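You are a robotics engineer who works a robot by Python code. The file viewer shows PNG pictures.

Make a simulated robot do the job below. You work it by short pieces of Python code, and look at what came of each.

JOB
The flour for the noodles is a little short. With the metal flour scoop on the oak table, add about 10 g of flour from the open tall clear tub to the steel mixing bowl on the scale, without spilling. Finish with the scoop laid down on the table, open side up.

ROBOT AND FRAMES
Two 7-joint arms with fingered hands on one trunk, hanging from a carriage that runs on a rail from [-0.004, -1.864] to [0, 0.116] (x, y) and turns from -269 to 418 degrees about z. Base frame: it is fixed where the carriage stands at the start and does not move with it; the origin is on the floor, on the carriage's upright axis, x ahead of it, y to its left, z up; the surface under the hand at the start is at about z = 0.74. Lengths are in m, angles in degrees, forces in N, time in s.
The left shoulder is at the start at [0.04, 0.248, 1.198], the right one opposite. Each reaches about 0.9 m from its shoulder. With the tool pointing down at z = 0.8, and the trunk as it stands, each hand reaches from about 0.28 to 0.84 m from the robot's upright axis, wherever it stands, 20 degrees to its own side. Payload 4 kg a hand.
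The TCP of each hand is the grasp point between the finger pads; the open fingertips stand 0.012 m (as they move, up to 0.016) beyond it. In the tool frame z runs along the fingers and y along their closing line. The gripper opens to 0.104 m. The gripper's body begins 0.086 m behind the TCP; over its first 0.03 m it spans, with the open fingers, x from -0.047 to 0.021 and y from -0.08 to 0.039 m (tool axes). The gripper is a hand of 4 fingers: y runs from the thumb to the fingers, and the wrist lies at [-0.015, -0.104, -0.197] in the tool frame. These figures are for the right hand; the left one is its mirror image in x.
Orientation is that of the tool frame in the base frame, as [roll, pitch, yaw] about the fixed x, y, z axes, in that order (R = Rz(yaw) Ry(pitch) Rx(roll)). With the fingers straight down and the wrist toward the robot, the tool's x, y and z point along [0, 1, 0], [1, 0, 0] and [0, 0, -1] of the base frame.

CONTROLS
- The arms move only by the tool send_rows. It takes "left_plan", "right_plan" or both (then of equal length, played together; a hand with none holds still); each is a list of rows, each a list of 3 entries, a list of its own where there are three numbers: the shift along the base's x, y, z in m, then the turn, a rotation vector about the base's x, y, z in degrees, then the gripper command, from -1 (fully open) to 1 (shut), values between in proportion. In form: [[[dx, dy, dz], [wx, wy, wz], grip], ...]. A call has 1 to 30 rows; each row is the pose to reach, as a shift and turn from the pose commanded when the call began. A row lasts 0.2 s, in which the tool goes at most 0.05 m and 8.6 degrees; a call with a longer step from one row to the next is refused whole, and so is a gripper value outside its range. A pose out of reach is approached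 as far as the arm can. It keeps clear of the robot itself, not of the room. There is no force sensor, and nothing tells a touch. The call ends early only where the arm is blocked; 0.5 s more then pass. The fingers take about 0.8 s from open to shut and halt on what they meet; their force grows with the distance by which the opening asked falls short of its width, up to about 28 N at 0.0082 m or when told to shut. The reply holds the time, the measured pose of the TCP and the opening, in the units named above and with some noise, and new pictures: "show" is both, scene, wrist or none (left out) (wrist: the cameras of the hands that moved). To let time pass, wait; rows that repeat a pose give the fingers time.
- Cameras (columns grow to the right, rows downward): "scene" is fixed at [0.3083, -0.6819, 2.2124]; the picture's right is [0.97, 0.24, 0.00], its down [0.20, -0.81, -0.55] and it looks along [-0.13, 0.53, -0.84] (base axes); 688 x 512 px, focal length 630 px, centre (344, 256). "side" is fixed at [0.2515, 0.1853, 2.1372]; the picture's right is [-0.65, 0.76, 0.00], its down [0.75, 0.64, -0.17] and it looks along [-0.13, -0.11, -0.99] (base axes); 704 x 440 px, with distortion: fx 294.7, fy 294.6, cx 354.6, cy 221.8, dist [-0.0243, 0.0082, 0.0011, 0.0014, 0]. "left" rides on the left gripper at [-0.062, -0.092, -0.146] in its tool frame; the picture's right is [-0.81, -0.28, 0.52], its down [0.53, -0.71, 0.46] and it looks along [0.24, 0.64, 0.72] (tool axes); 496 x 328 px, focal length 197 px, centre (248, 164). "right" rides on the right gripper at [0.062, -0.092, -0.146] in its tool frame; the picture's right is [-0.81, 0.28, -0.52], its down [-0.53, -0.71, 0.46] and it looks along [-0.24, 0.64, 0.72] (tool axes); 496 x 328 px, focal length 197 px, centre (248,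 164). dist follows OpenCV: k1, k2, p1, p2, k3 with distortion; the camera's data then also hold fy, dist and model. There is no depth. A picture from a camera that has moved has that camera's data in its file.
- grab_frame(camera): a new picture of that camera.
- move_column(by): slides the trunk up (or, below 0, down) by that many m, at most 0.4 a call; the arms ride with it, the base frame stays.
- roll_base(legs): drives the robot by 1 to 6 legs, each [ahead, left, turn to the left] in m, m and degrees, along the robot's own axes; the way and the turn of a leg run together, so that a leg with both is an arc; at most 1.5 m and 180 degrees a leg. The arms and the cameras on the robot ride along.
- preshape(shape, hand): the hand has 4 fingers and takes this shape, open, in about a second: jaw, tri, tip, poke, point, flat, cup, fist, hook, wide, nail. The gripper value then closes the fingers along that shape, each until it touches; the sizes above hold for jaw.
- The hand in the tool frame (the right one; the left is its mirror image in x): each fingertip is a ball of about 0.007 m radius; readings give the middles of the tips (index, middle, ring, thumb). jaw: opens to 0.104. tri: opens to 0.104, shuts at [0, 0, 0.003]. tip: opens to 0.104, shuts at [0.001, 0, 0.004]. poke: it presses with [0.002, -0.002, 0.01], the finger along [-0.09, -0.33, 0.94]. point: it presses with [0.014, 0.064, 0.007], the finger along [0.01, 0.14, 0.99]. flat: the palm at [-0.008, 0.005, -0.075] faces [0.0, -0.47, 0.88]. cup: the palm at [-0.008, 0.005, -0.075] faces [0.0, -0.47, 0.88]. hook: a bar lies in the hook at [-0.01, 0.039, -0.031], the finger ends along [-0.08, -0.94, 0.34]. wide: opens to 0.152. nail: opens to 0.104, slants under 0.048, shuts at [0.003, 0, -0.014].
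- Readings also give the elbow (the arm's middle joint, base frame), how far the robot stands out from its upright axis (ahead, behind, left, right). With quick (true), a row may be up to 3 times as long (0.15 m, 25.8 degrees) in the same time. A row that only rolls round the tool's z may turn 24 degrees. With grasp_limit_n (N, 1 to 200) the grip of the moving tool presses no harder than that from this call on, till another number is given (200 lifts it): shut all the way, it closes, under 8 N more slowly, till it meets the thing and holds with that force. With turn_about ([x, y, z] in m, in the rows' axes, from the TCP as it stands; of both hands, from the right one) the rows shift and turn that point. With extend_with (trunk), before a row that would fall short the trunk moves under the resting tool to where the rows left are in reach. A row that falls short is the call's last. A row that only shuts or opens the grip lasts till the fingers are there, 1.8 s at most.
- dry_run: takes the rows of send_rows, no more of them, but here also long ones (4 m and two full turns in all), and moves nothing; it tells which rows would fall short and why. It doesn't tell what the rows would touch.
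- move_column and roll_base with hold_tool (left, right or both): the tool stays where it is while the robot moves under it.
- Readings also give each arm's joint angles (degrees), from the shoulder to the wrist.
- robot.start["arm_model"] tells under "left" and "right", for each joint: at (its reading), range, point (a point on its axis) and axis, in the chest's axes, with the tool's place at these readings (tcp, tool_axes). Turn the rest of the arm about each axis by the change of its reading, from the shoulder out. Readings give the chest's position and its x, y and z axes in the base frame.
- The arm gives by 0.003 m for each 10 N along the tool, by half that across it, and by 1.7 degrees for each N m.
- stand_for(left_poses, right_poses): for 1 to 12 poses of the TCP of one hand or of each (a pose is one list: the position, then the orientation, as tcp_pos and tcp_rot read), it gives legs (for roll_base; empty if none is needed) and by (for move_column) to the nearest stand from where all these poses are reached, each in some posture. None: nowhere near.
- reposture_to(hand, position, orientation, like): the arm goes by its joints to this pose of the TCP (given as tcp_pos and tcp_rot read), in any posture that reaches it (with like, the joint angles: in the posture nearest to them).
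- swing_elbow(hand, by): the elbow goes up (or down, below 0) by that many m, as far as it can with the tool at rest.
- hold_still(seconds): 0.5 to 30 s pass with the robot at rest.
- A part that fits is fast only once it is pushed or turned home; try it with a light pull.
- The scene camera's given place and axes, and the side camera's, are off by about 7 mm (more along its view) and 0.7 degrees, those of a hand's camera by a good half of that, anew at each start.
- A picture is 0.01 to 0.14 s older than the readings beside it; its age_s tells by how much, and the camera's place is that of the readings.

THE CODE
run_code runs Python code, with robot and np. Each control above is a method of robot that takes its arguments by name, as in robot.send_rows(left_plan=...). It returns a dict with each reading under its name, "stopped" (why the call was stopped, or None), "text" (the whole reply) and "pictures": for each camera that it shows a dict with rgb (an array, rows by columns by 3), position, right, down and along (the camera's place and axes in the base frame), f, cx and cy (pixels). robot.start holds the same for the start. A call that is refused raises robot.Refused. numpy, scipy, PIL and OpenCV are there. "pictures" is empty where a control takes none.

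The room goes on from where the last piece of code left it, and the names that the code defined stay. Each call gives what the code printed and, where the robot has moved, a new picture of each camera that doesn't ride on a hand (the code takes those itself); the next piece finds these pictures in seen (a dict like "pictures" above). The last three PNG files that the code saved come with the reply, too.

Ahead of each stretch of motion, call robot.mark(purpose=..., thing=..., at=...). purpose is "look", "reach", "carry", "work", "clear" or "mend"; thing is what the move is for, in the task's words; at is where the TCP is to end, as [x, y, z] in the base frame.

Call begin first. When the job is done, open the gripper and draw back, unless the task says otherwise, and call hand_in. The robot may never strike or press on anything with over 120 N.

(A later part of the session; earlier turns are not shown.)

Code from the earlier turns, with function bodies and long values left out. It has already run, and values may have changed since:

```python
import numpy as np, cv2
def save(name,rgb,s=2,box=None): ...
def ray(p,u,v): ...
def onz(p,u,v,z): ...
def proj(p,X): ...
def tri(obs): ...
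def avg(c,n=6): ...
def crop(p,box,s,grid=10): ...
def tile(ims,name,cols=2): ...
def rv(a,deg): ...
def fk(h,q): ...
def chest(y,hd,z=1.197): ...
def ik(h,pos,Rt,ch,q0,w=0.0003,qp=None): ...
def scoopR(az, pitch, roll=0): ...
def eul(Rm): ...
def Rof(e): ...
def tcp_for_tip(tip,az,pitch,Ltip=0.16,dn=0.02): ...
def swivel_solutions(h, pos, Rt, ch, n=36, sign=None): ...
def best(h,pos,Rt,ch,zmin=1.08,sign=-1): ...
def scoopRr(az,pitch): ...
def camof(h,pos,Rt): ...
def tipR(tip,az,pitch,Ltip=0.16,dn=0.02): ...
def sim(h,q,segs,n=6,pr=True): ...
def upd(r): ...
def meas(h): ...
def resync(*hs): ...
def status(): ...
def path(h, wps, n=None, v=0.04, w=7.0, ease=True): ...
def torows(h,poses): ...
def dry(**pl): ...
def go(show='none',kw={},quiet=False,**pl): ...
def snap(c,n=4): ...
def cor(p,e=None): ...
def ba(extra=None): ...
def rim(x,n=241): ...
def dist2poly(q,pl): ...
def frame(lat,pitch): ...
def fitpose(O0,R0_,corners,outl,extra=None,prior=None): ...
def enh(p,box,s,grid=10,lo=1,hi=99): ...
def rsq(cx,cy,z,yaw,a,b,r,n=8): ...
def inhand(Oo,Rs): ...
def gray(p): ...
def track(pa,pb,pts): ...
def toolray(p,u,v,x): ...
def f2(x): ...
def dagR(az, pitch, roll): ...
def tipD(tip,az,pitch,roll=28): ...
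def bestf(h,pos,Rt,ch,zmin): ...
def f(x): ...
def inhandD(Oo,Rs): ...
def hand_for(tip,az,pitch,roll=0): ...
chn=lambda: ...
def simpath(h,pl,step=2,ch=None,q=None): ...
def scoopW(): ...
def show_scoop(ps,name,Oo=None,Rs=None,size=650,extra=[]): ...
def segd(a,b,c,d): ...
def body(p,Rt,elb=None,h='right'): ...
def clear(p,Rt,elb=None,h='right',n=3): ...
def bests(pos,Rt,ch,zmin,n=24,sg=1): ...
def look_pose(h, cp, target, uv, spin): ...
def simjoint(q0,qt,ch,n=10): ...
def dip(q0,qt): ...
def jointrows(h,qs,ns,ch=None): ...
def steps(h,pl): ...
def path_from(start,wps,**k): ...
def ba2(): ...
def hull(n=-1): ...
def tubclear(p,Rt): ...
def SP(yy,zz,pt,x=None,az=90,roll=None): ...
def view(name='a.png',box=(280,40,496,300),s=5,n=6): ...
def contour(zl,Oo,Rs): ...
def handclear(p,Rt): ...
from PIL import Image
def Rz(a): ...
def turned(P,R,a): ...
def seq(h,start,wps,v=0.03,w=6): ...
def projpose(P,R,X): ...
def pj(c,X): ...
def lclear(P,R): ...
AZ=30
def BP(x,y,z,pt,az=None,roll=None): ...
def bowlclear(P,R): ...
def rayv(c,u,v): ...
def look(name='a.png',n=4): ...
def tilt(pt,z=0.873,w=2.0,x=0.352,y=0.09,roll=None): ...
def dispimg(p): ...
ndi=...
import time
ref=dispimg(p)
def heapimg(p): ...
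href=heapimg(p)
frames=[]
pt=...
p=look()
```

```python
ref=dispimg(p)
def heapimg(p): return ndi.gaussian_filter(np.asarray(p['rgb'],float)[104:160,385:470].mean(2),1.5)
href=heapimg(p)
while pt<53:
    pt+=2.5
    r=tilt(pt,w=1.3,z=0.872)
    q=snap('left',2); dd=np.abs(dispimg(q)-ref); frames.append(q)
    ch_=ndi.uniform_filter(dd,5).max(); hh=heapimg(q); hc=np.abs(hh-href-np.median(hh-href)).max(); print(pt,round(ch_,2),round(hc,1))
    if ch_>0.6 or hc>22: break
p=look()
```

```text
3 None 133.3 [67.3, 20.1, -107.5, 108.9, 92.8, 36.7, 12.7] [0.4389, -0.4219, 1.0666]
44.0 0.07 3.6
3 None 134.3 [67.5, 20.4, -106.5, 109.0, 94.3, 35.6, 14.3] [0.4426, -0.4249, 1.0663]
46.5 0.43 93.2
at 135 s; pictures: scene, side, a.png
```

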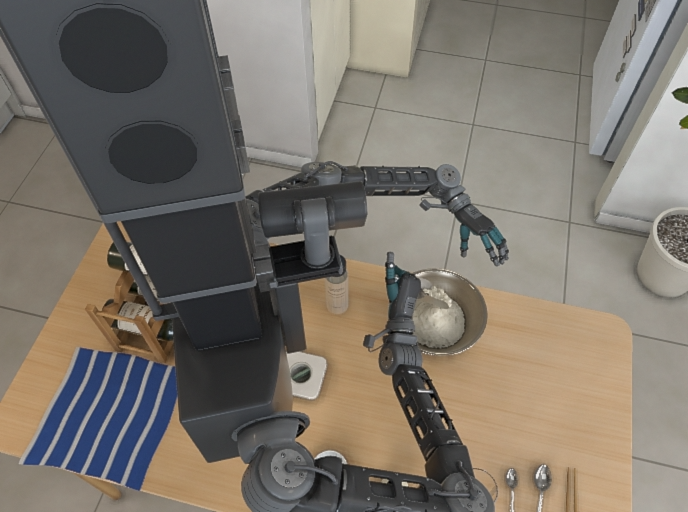

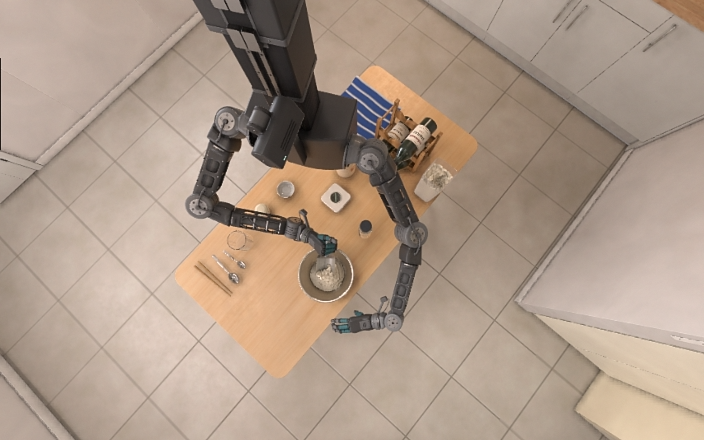

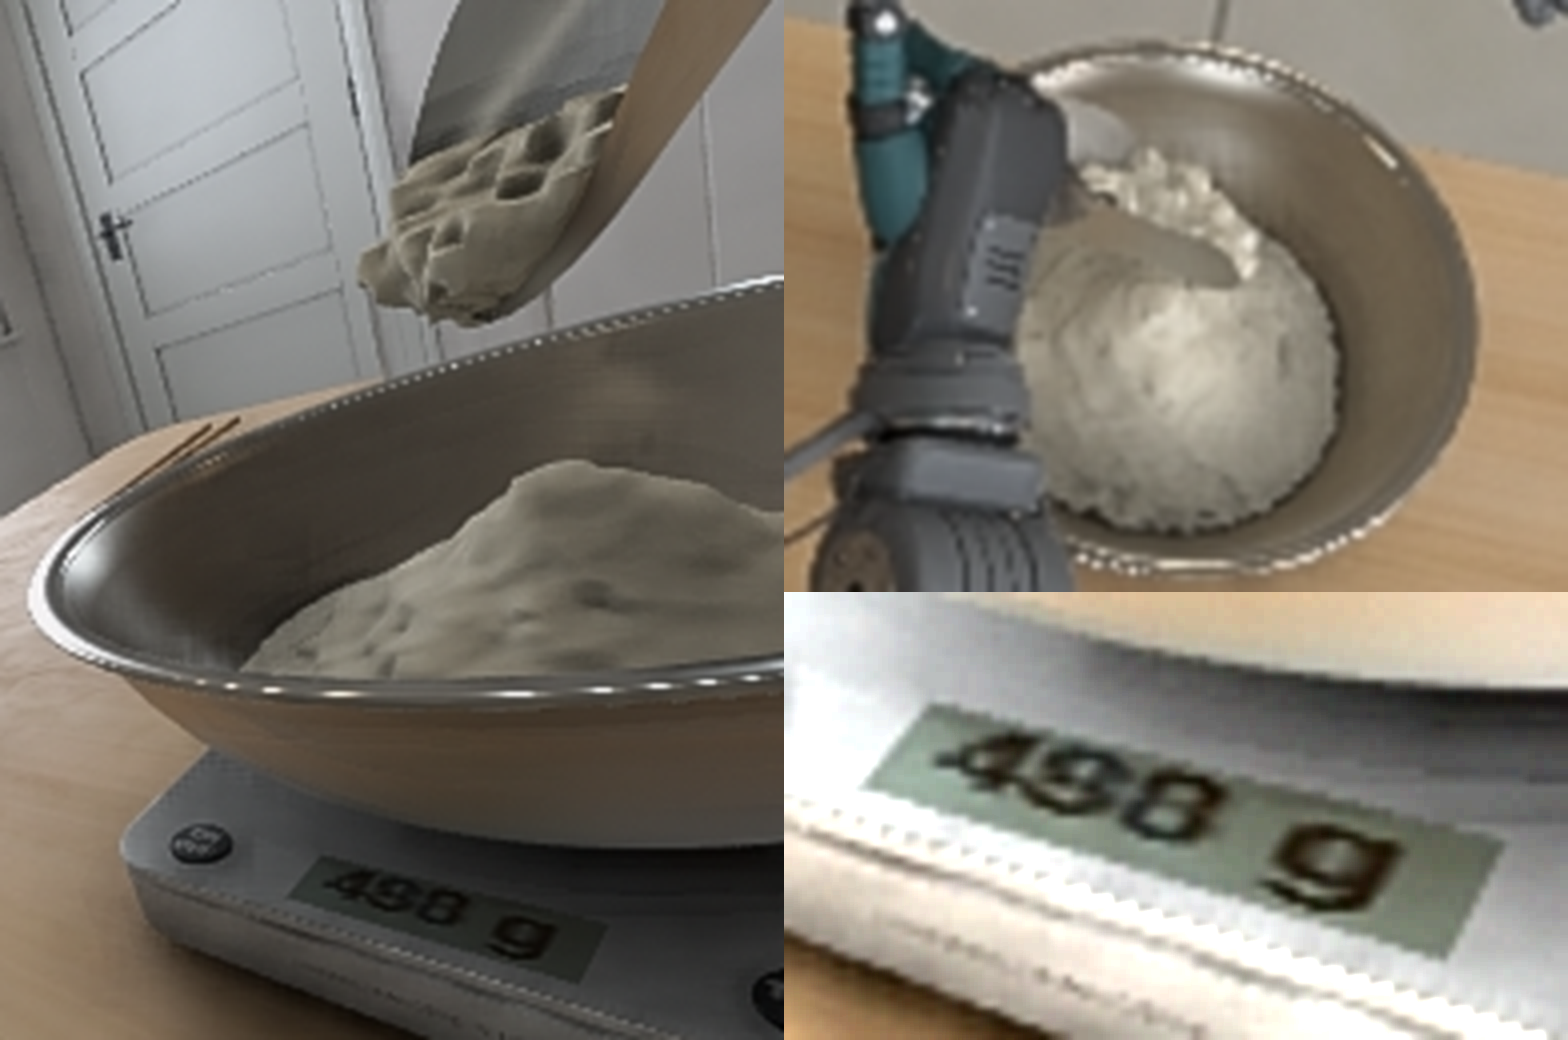

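```python
ims=[]
for i in range(6):
    q=robot.grab_frame(camera='left'); q=q['pictures']['left'] if 'pictures' in q else q
    a=np.asarray(q['rgb'])
    D=np.array(Image.fromarray(a[208:248,372:446]).resize((444,240),Image.BICUBIC)).astype(float)
    D=np.clip((D-D.min())/(np.percentile(D,90)-D.min())*255,0,255).astype('uint8'); ims.append(D)
    time.sleep(0.25)
Image.fromarray(np.vstack([np.hstack(ims[:3]),np.hstack(ims[3:])])).save('b.png')
p=look()
```

```text
at 135 s; pictures: b.png, a.png
```

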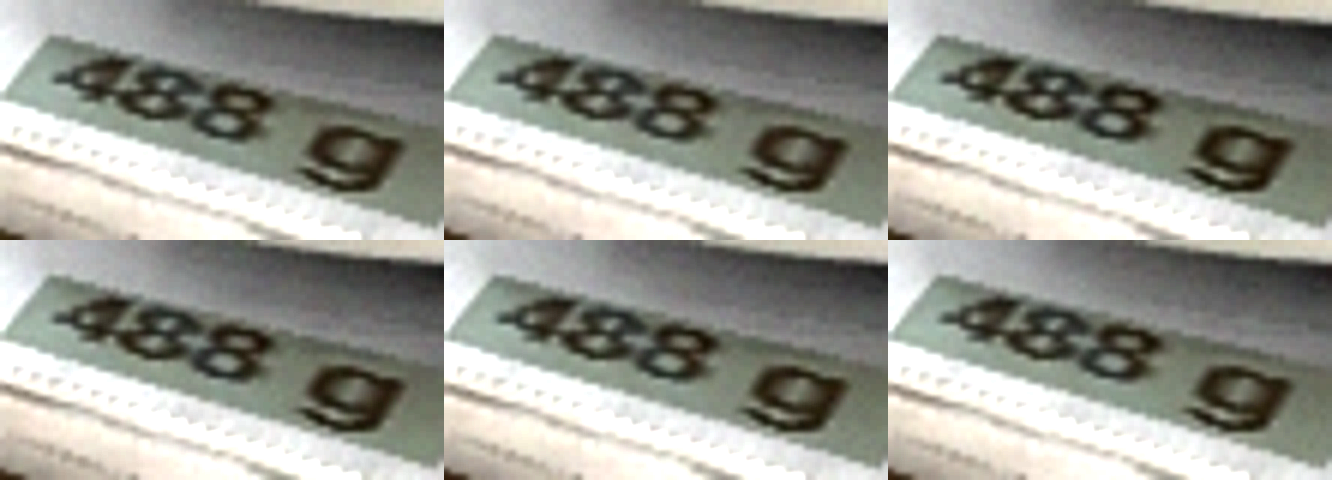

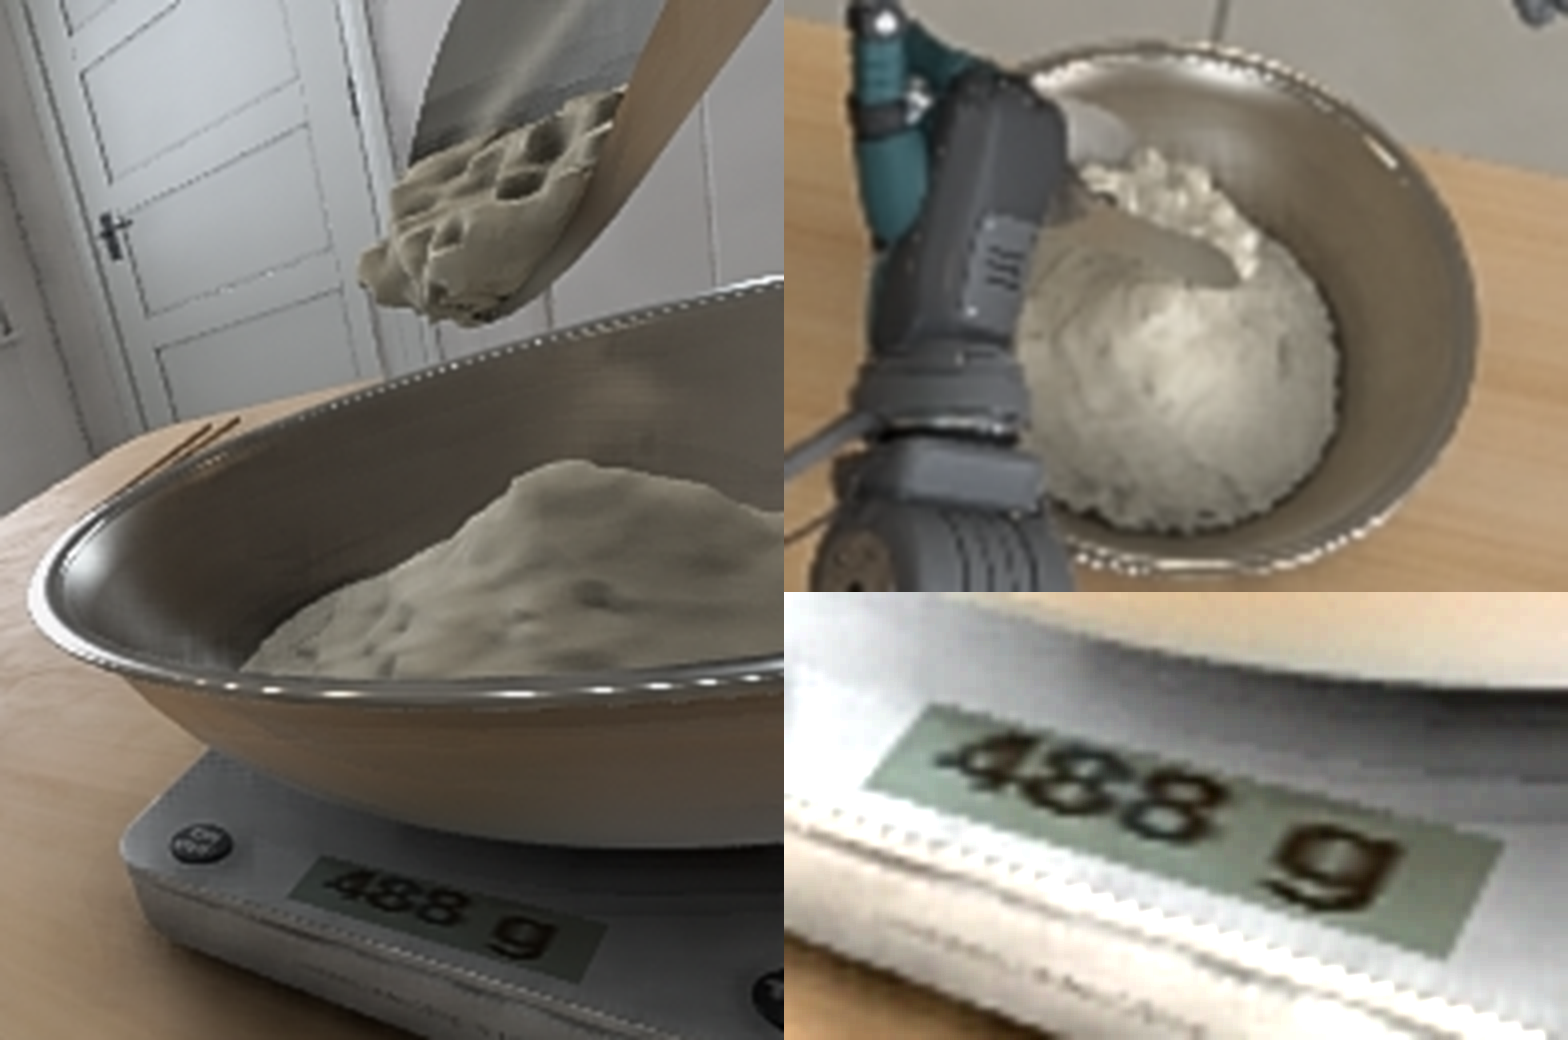

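```python
r=robot.hold_still(seconds=2.0); upd(r); p=look()
```

```text
at 137 s; pictures: scene, side, a.png
```

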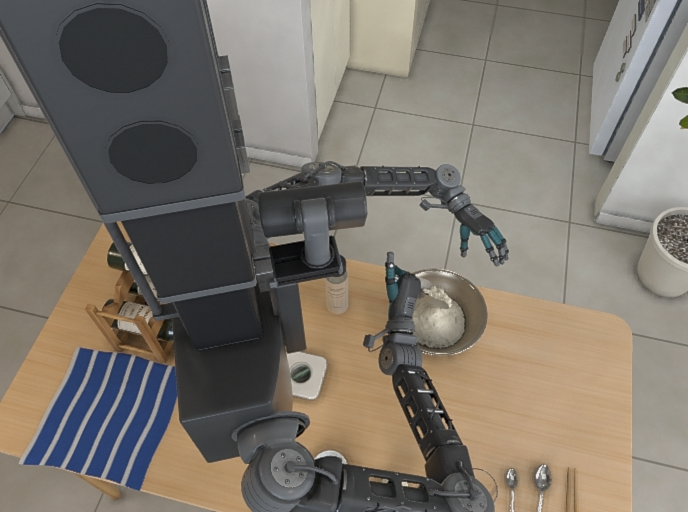

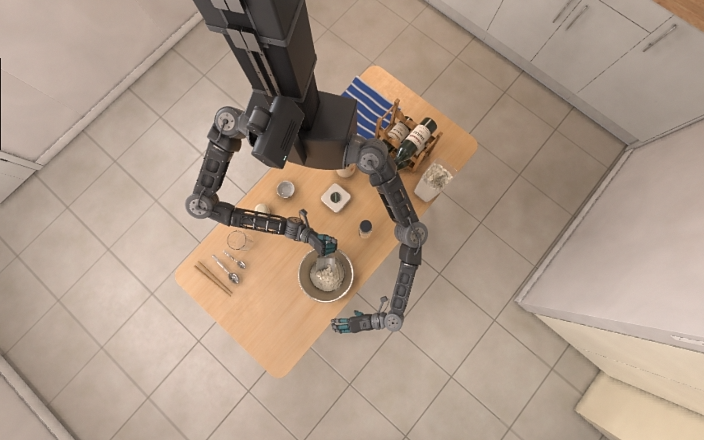

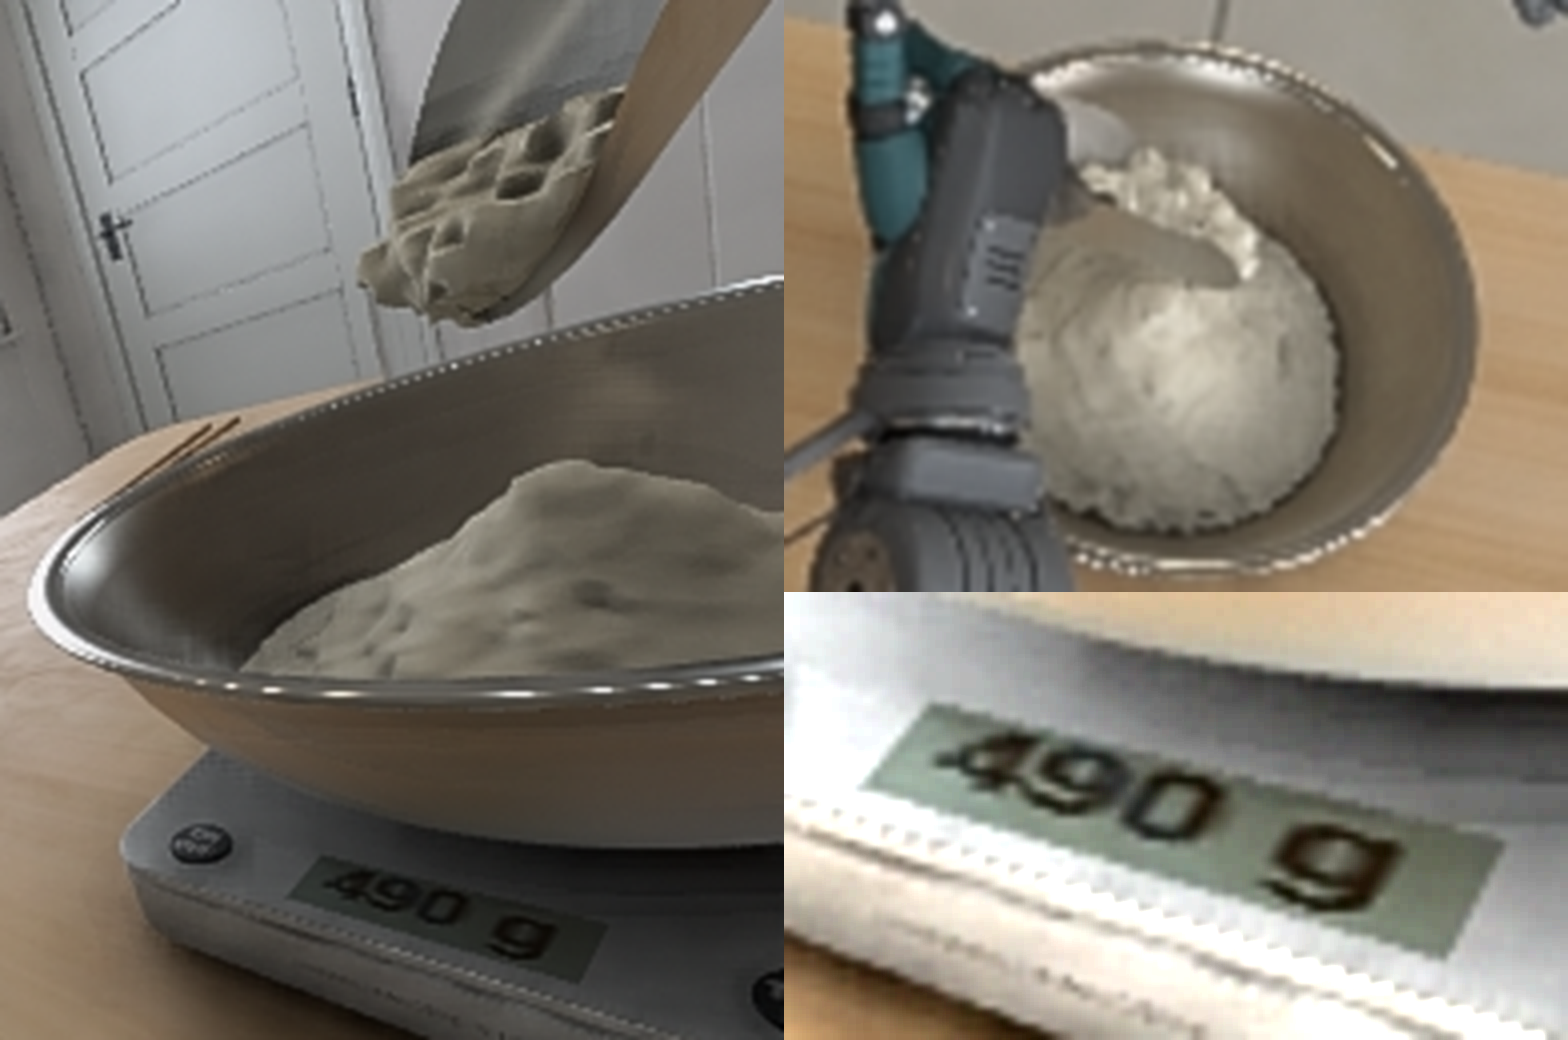

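```python
ref=dispimg(p); href=heapimg(p)
zt=0.872
while pt<56:
    pt+=2.0; zt=max(zt-0.002,0.866)
    r=tilt(pt,w=1.0,z=zt)
    q=snap('left',2); dd=np.abs(dispimg(q)-ref); frames.append(q)
    ch_=ndi.uniform_filter(dd,5).max(); hh=heapimg(q); hc=np.abs(hh-href-np.median(hh-href)).max(); print(pt,round(ch_,2),round(hc,1))
    if ch_>0.4 or hc>22: break
p=look()
```

```text
3 None 137.8 [67.7, 20.5, -105.7, 109.2, 96.3, 34.4, 14.7] [0.4399, -0.4231, 1.0712]
48.5 0.15 3.4
3 None 138.9 [68.1, 20.6, -105.3, 109.1, 97.9, 33.6, 16.1] [0.4409, -0.4249, 1.0741]
50.5 0.18 6.7
3 None 139.8 [68.1, 20.6, -104.8, 108.6, 98.7, 32.9, 17.2] [0.4409, -0.4249, 1.0741]
52.5 0.13 7.0
3 None 140.8 [68.1, 20.7, -104.0, 108.6, 100.6, 32.2, 17.6] [0.4426, -0.4259, 1.0717]
54.5 0.48 40.8
at 141 s; pictures: scene, side, a.png
```

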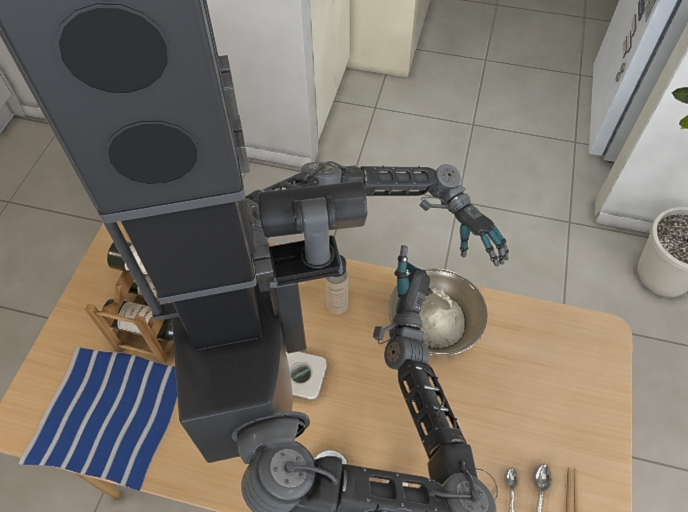

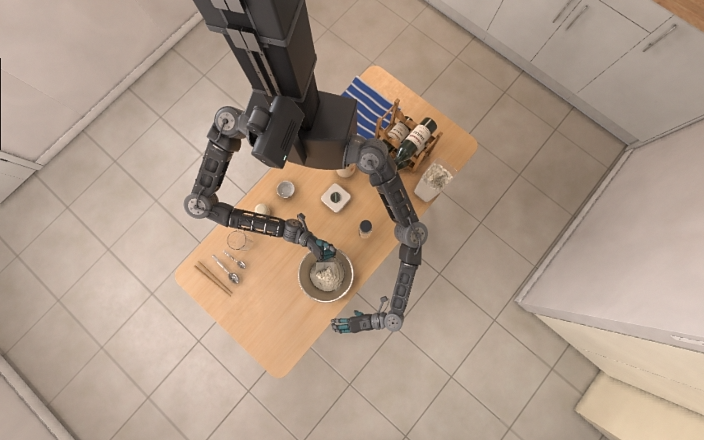

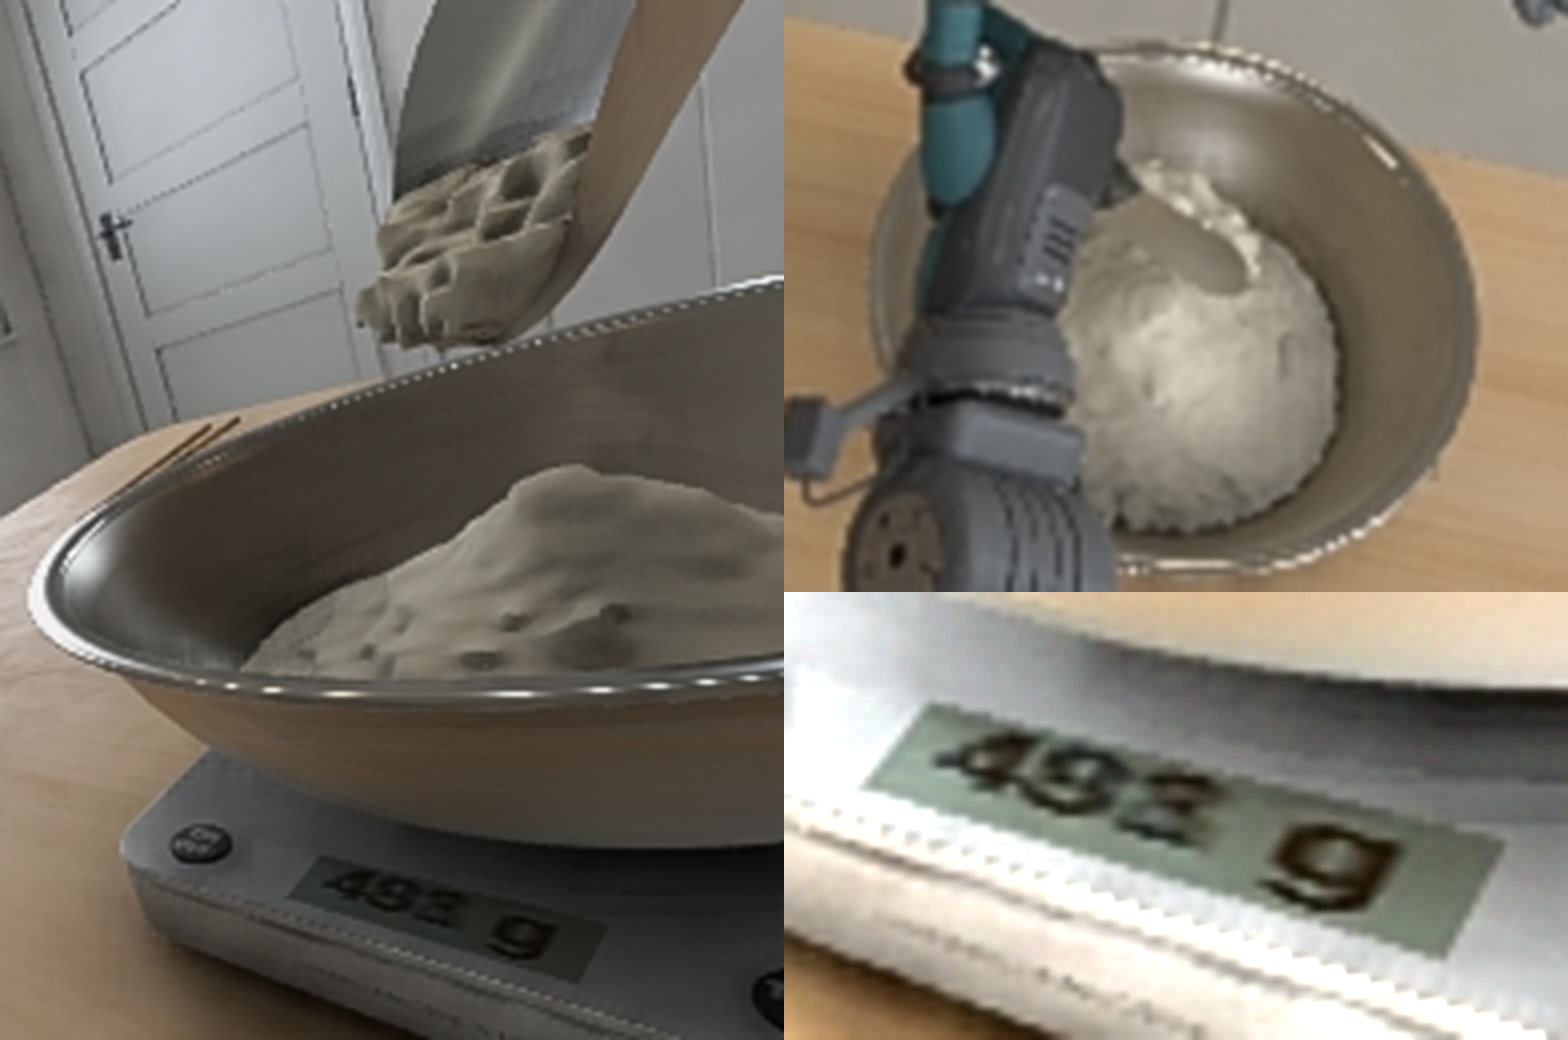

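```python
pt+=1.5
r=tilt(pt,w=1.0,z=0.865); r=robot.hold_still(seconds=1.2); upd(r); print(pt); p=look()
```

```text
2 None 142.2 [69.1, 20.9, -104.2, 108.8, 102.3, 32.0, 18.3] [0.4411, -0.4237, 1.0818]
56.0
at 143 s; pictures: scene, side, a.png
```

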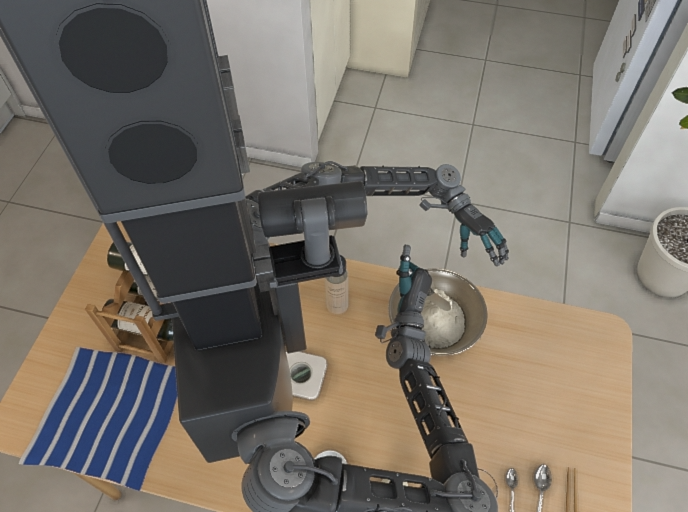

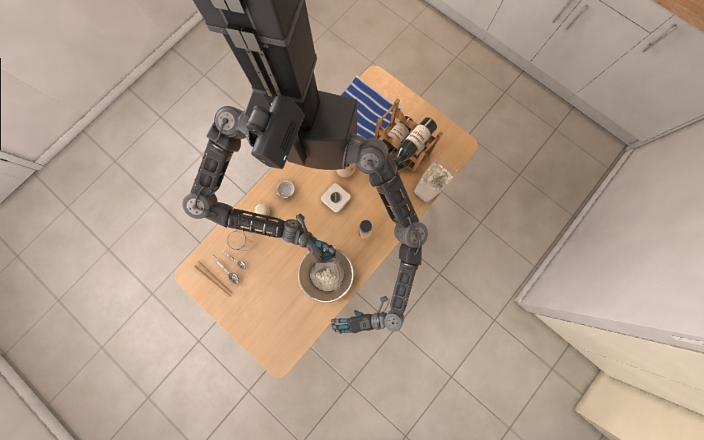

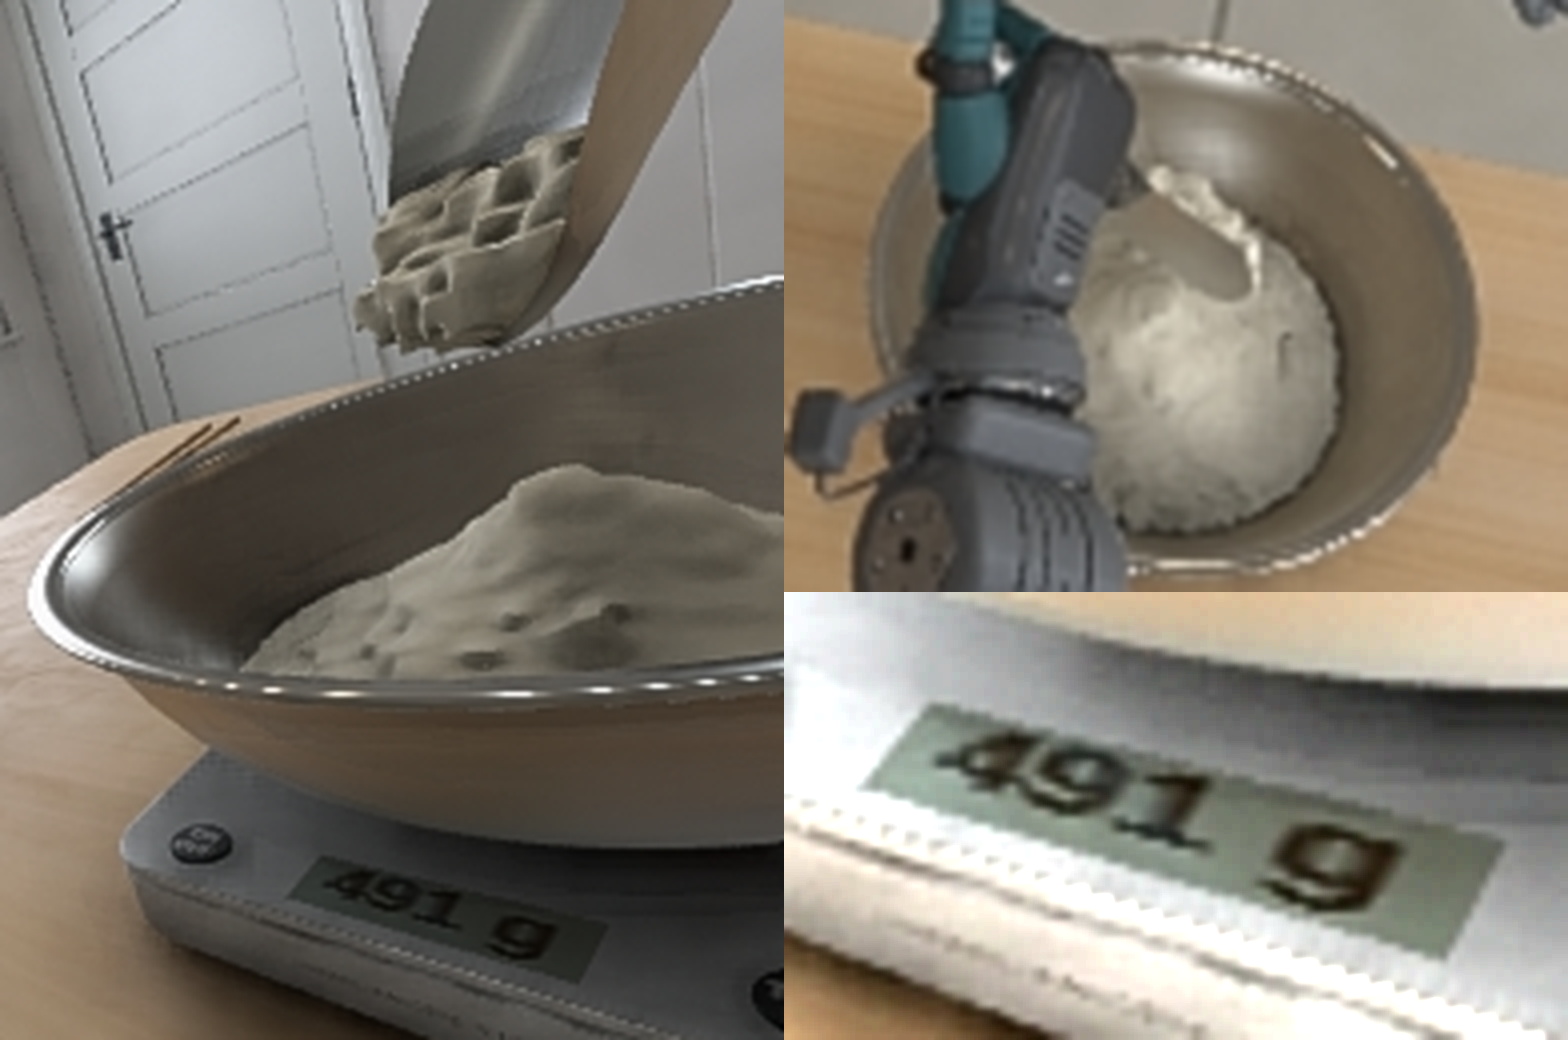

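```python
ref=dispimg(p); href=heapimg(p)
while pt<66:
    pt+=2.0
    r=tilt(pt,w=1.0,z=0.865)
    q=snap('left',2); dd=np.abs(dispimg(q)-ref); frames.append(q)
    ch_=ndi.uniform_filter(dd,5).max(); hh=heapimg(q); hc=np.abs(hh-href-np.median(hh-href)).max(); print(pt,round(ch_,2),round(hc,1))
    if ch_>0.4 or hc>22: 
        r=robot.hold_still(seconds=1.2); upd(r); break
p=look()
```

```text
3 None 144.3 [69.5, 20.9, -103.4, 108.7, 104.5, 30.7, 18.8] [0.4452, -0.4256, 1.0834]
58.0 0.16 6.7
3 None 145.3 [69.7, 21.0, -102.7, 108.5, 106.1, 29.6, 19.9] [0.4497, -0.427, 1.0833]
60.0 0.18 7.3
3 None 146.4 [69.7, 21.1, -101.9, 108.0, 106.8, 28.7, 21.5] [0.4497, -0.427, 1.0833]
62.0 0.11 4.2
3 None 147.3 [70.7, 21.0, -102.1, 107.7, 108.4, 28.2, 22.9] [0.4488, -0.4208, 1.0904]
64.0 0.14 27.1
at 149 s; pictures: scene, side, a.png
```

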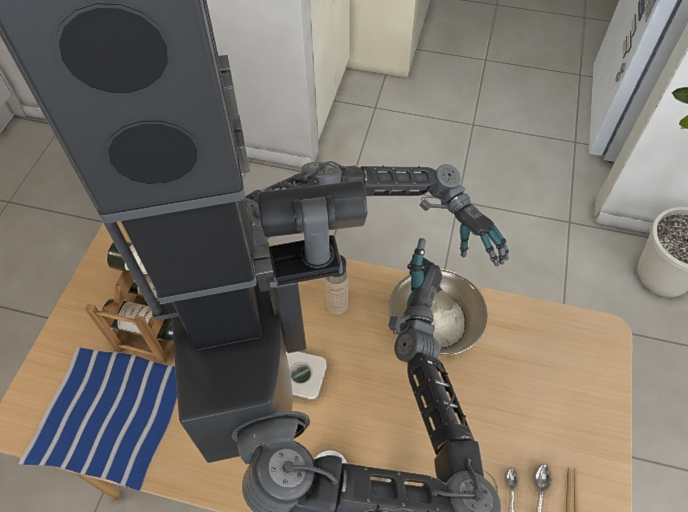

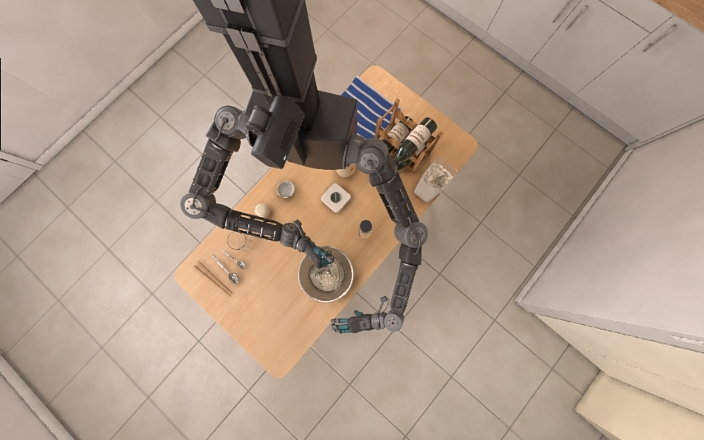

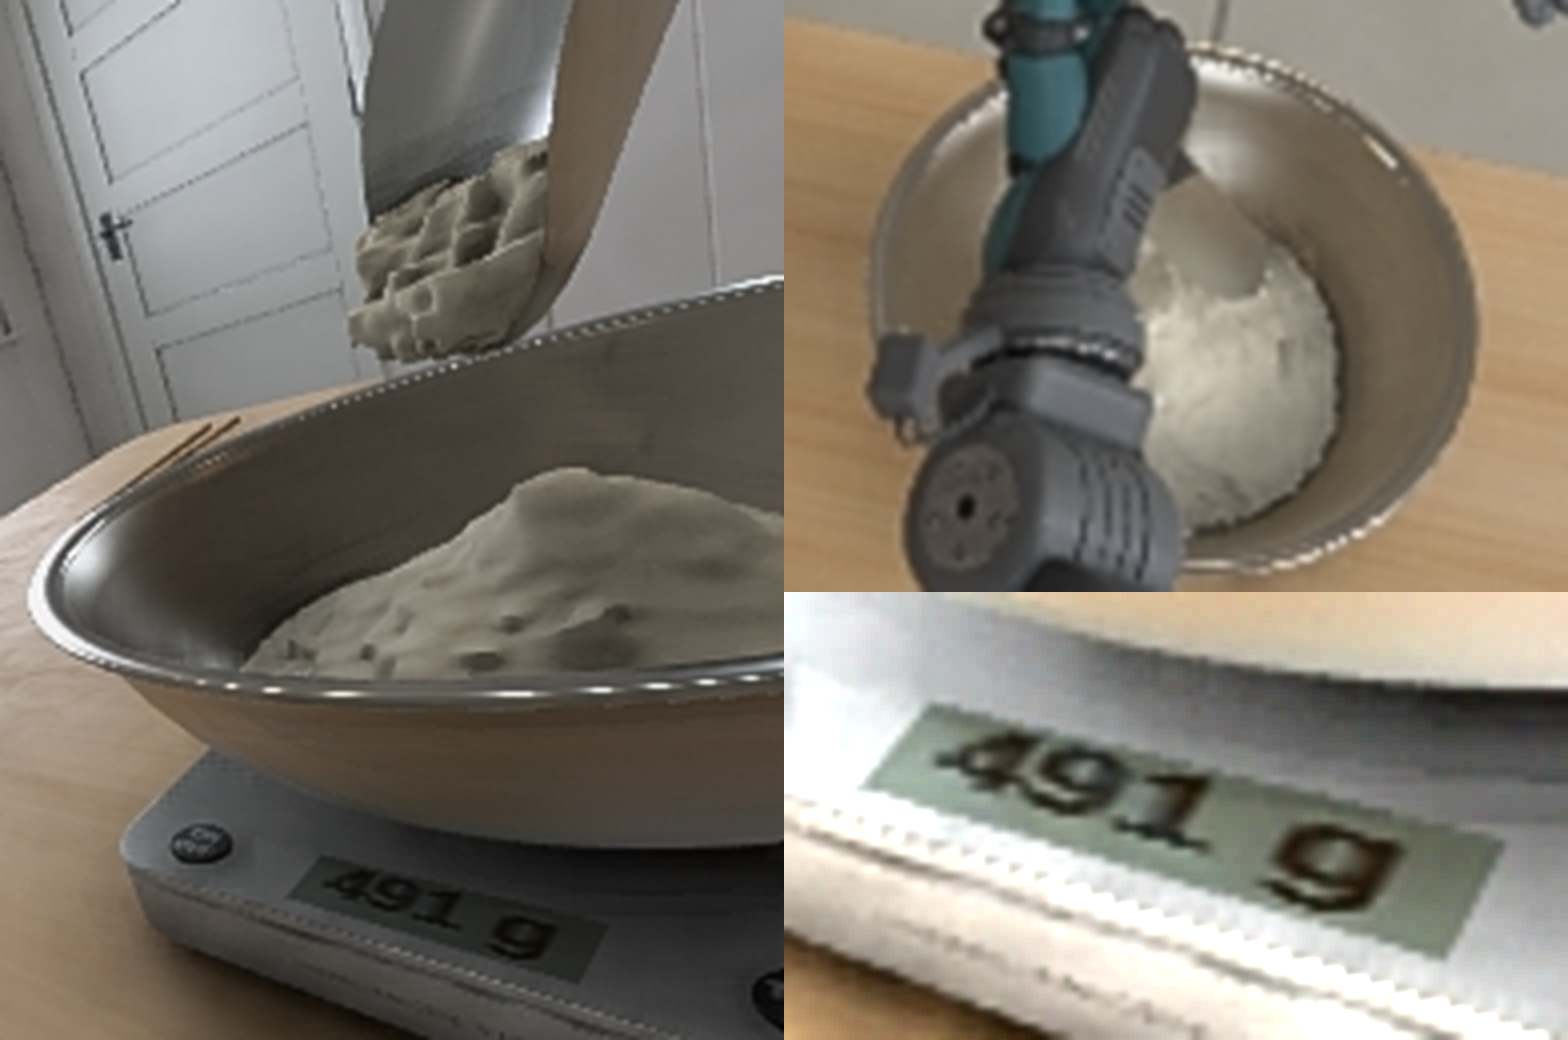

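```python
fw=np.array([np.cos(np.radians(AZ)),np.sin(np.radians(AZ)),0])
def jiggle(ptb,a,n=3,z=0.865,pre=0,settle=1.2,d=None):
    d=fw if d is None else d
    P,R,g=BP(0.352,0.09,z,ptb)
    pl=path('right',[(P,R,g)],n=pre) if pre else []
    pl=list(pl)
    for i in range(n):
        k=0.6 if i==0 else 1.0
        pl+= [(P-d*a*k,R,1.0),(P+d*a,R,1.0)]
    pl+=[(P-d*a*0.5,R,1.0),(P,R,1.0)]
    robot.mark(purpose='work',thing='jiggle flour into the steel mixing bowl',at=[float(x) for x in P])
    r=go(right=pl,quiet=True); print(len(pl),r['stopped'],r['time'],r['right_joint angles'])
    if settle: r=robot.hold_still(seconds=settle); upd(r)
    return r
r=jiggle(57,0.008,n=3,pre=3); p=look()
```

```text
11 None 151.3 [68.8, 20.9, -103.4, 108.5, 102.9, 31.2, 18.9]
at 153 s; pictures: scene, side, a.png
```

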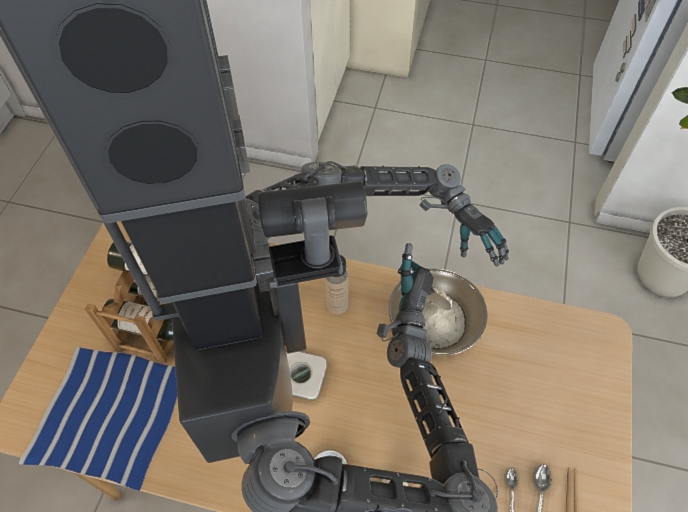

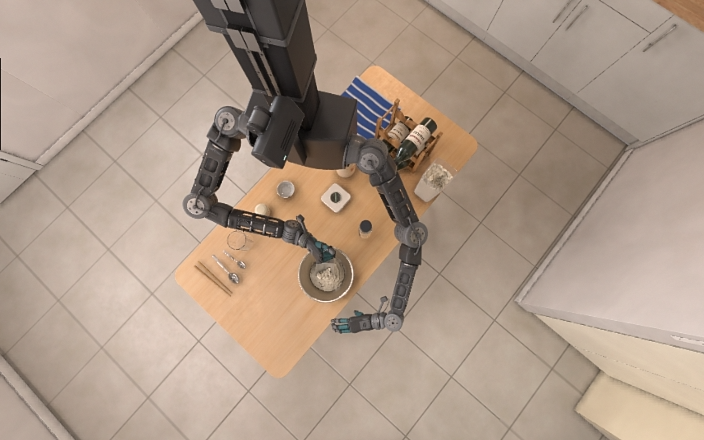

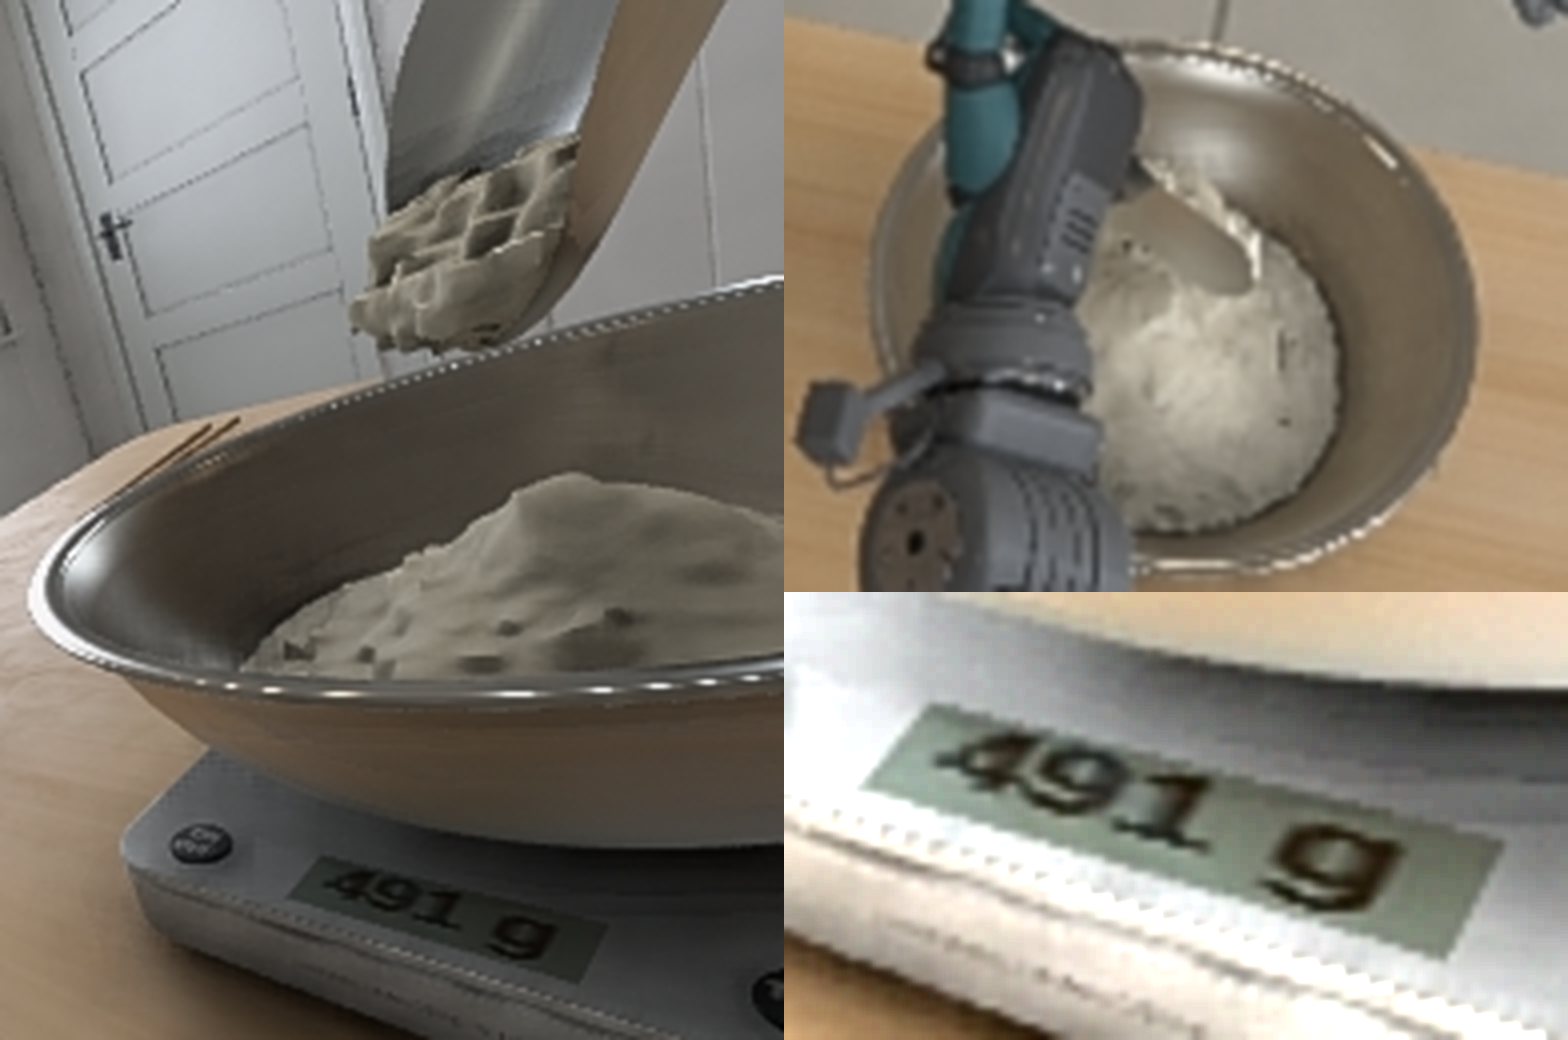

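```python
r=jiggle(57,0.015,n=3); p=look()
```

```text
8 None 154.6 [68.3, 20.9, -102.9, 108.8, 103.2, 30.8, 18.2]
at 156 s; pictures: scene, side, a.png
```

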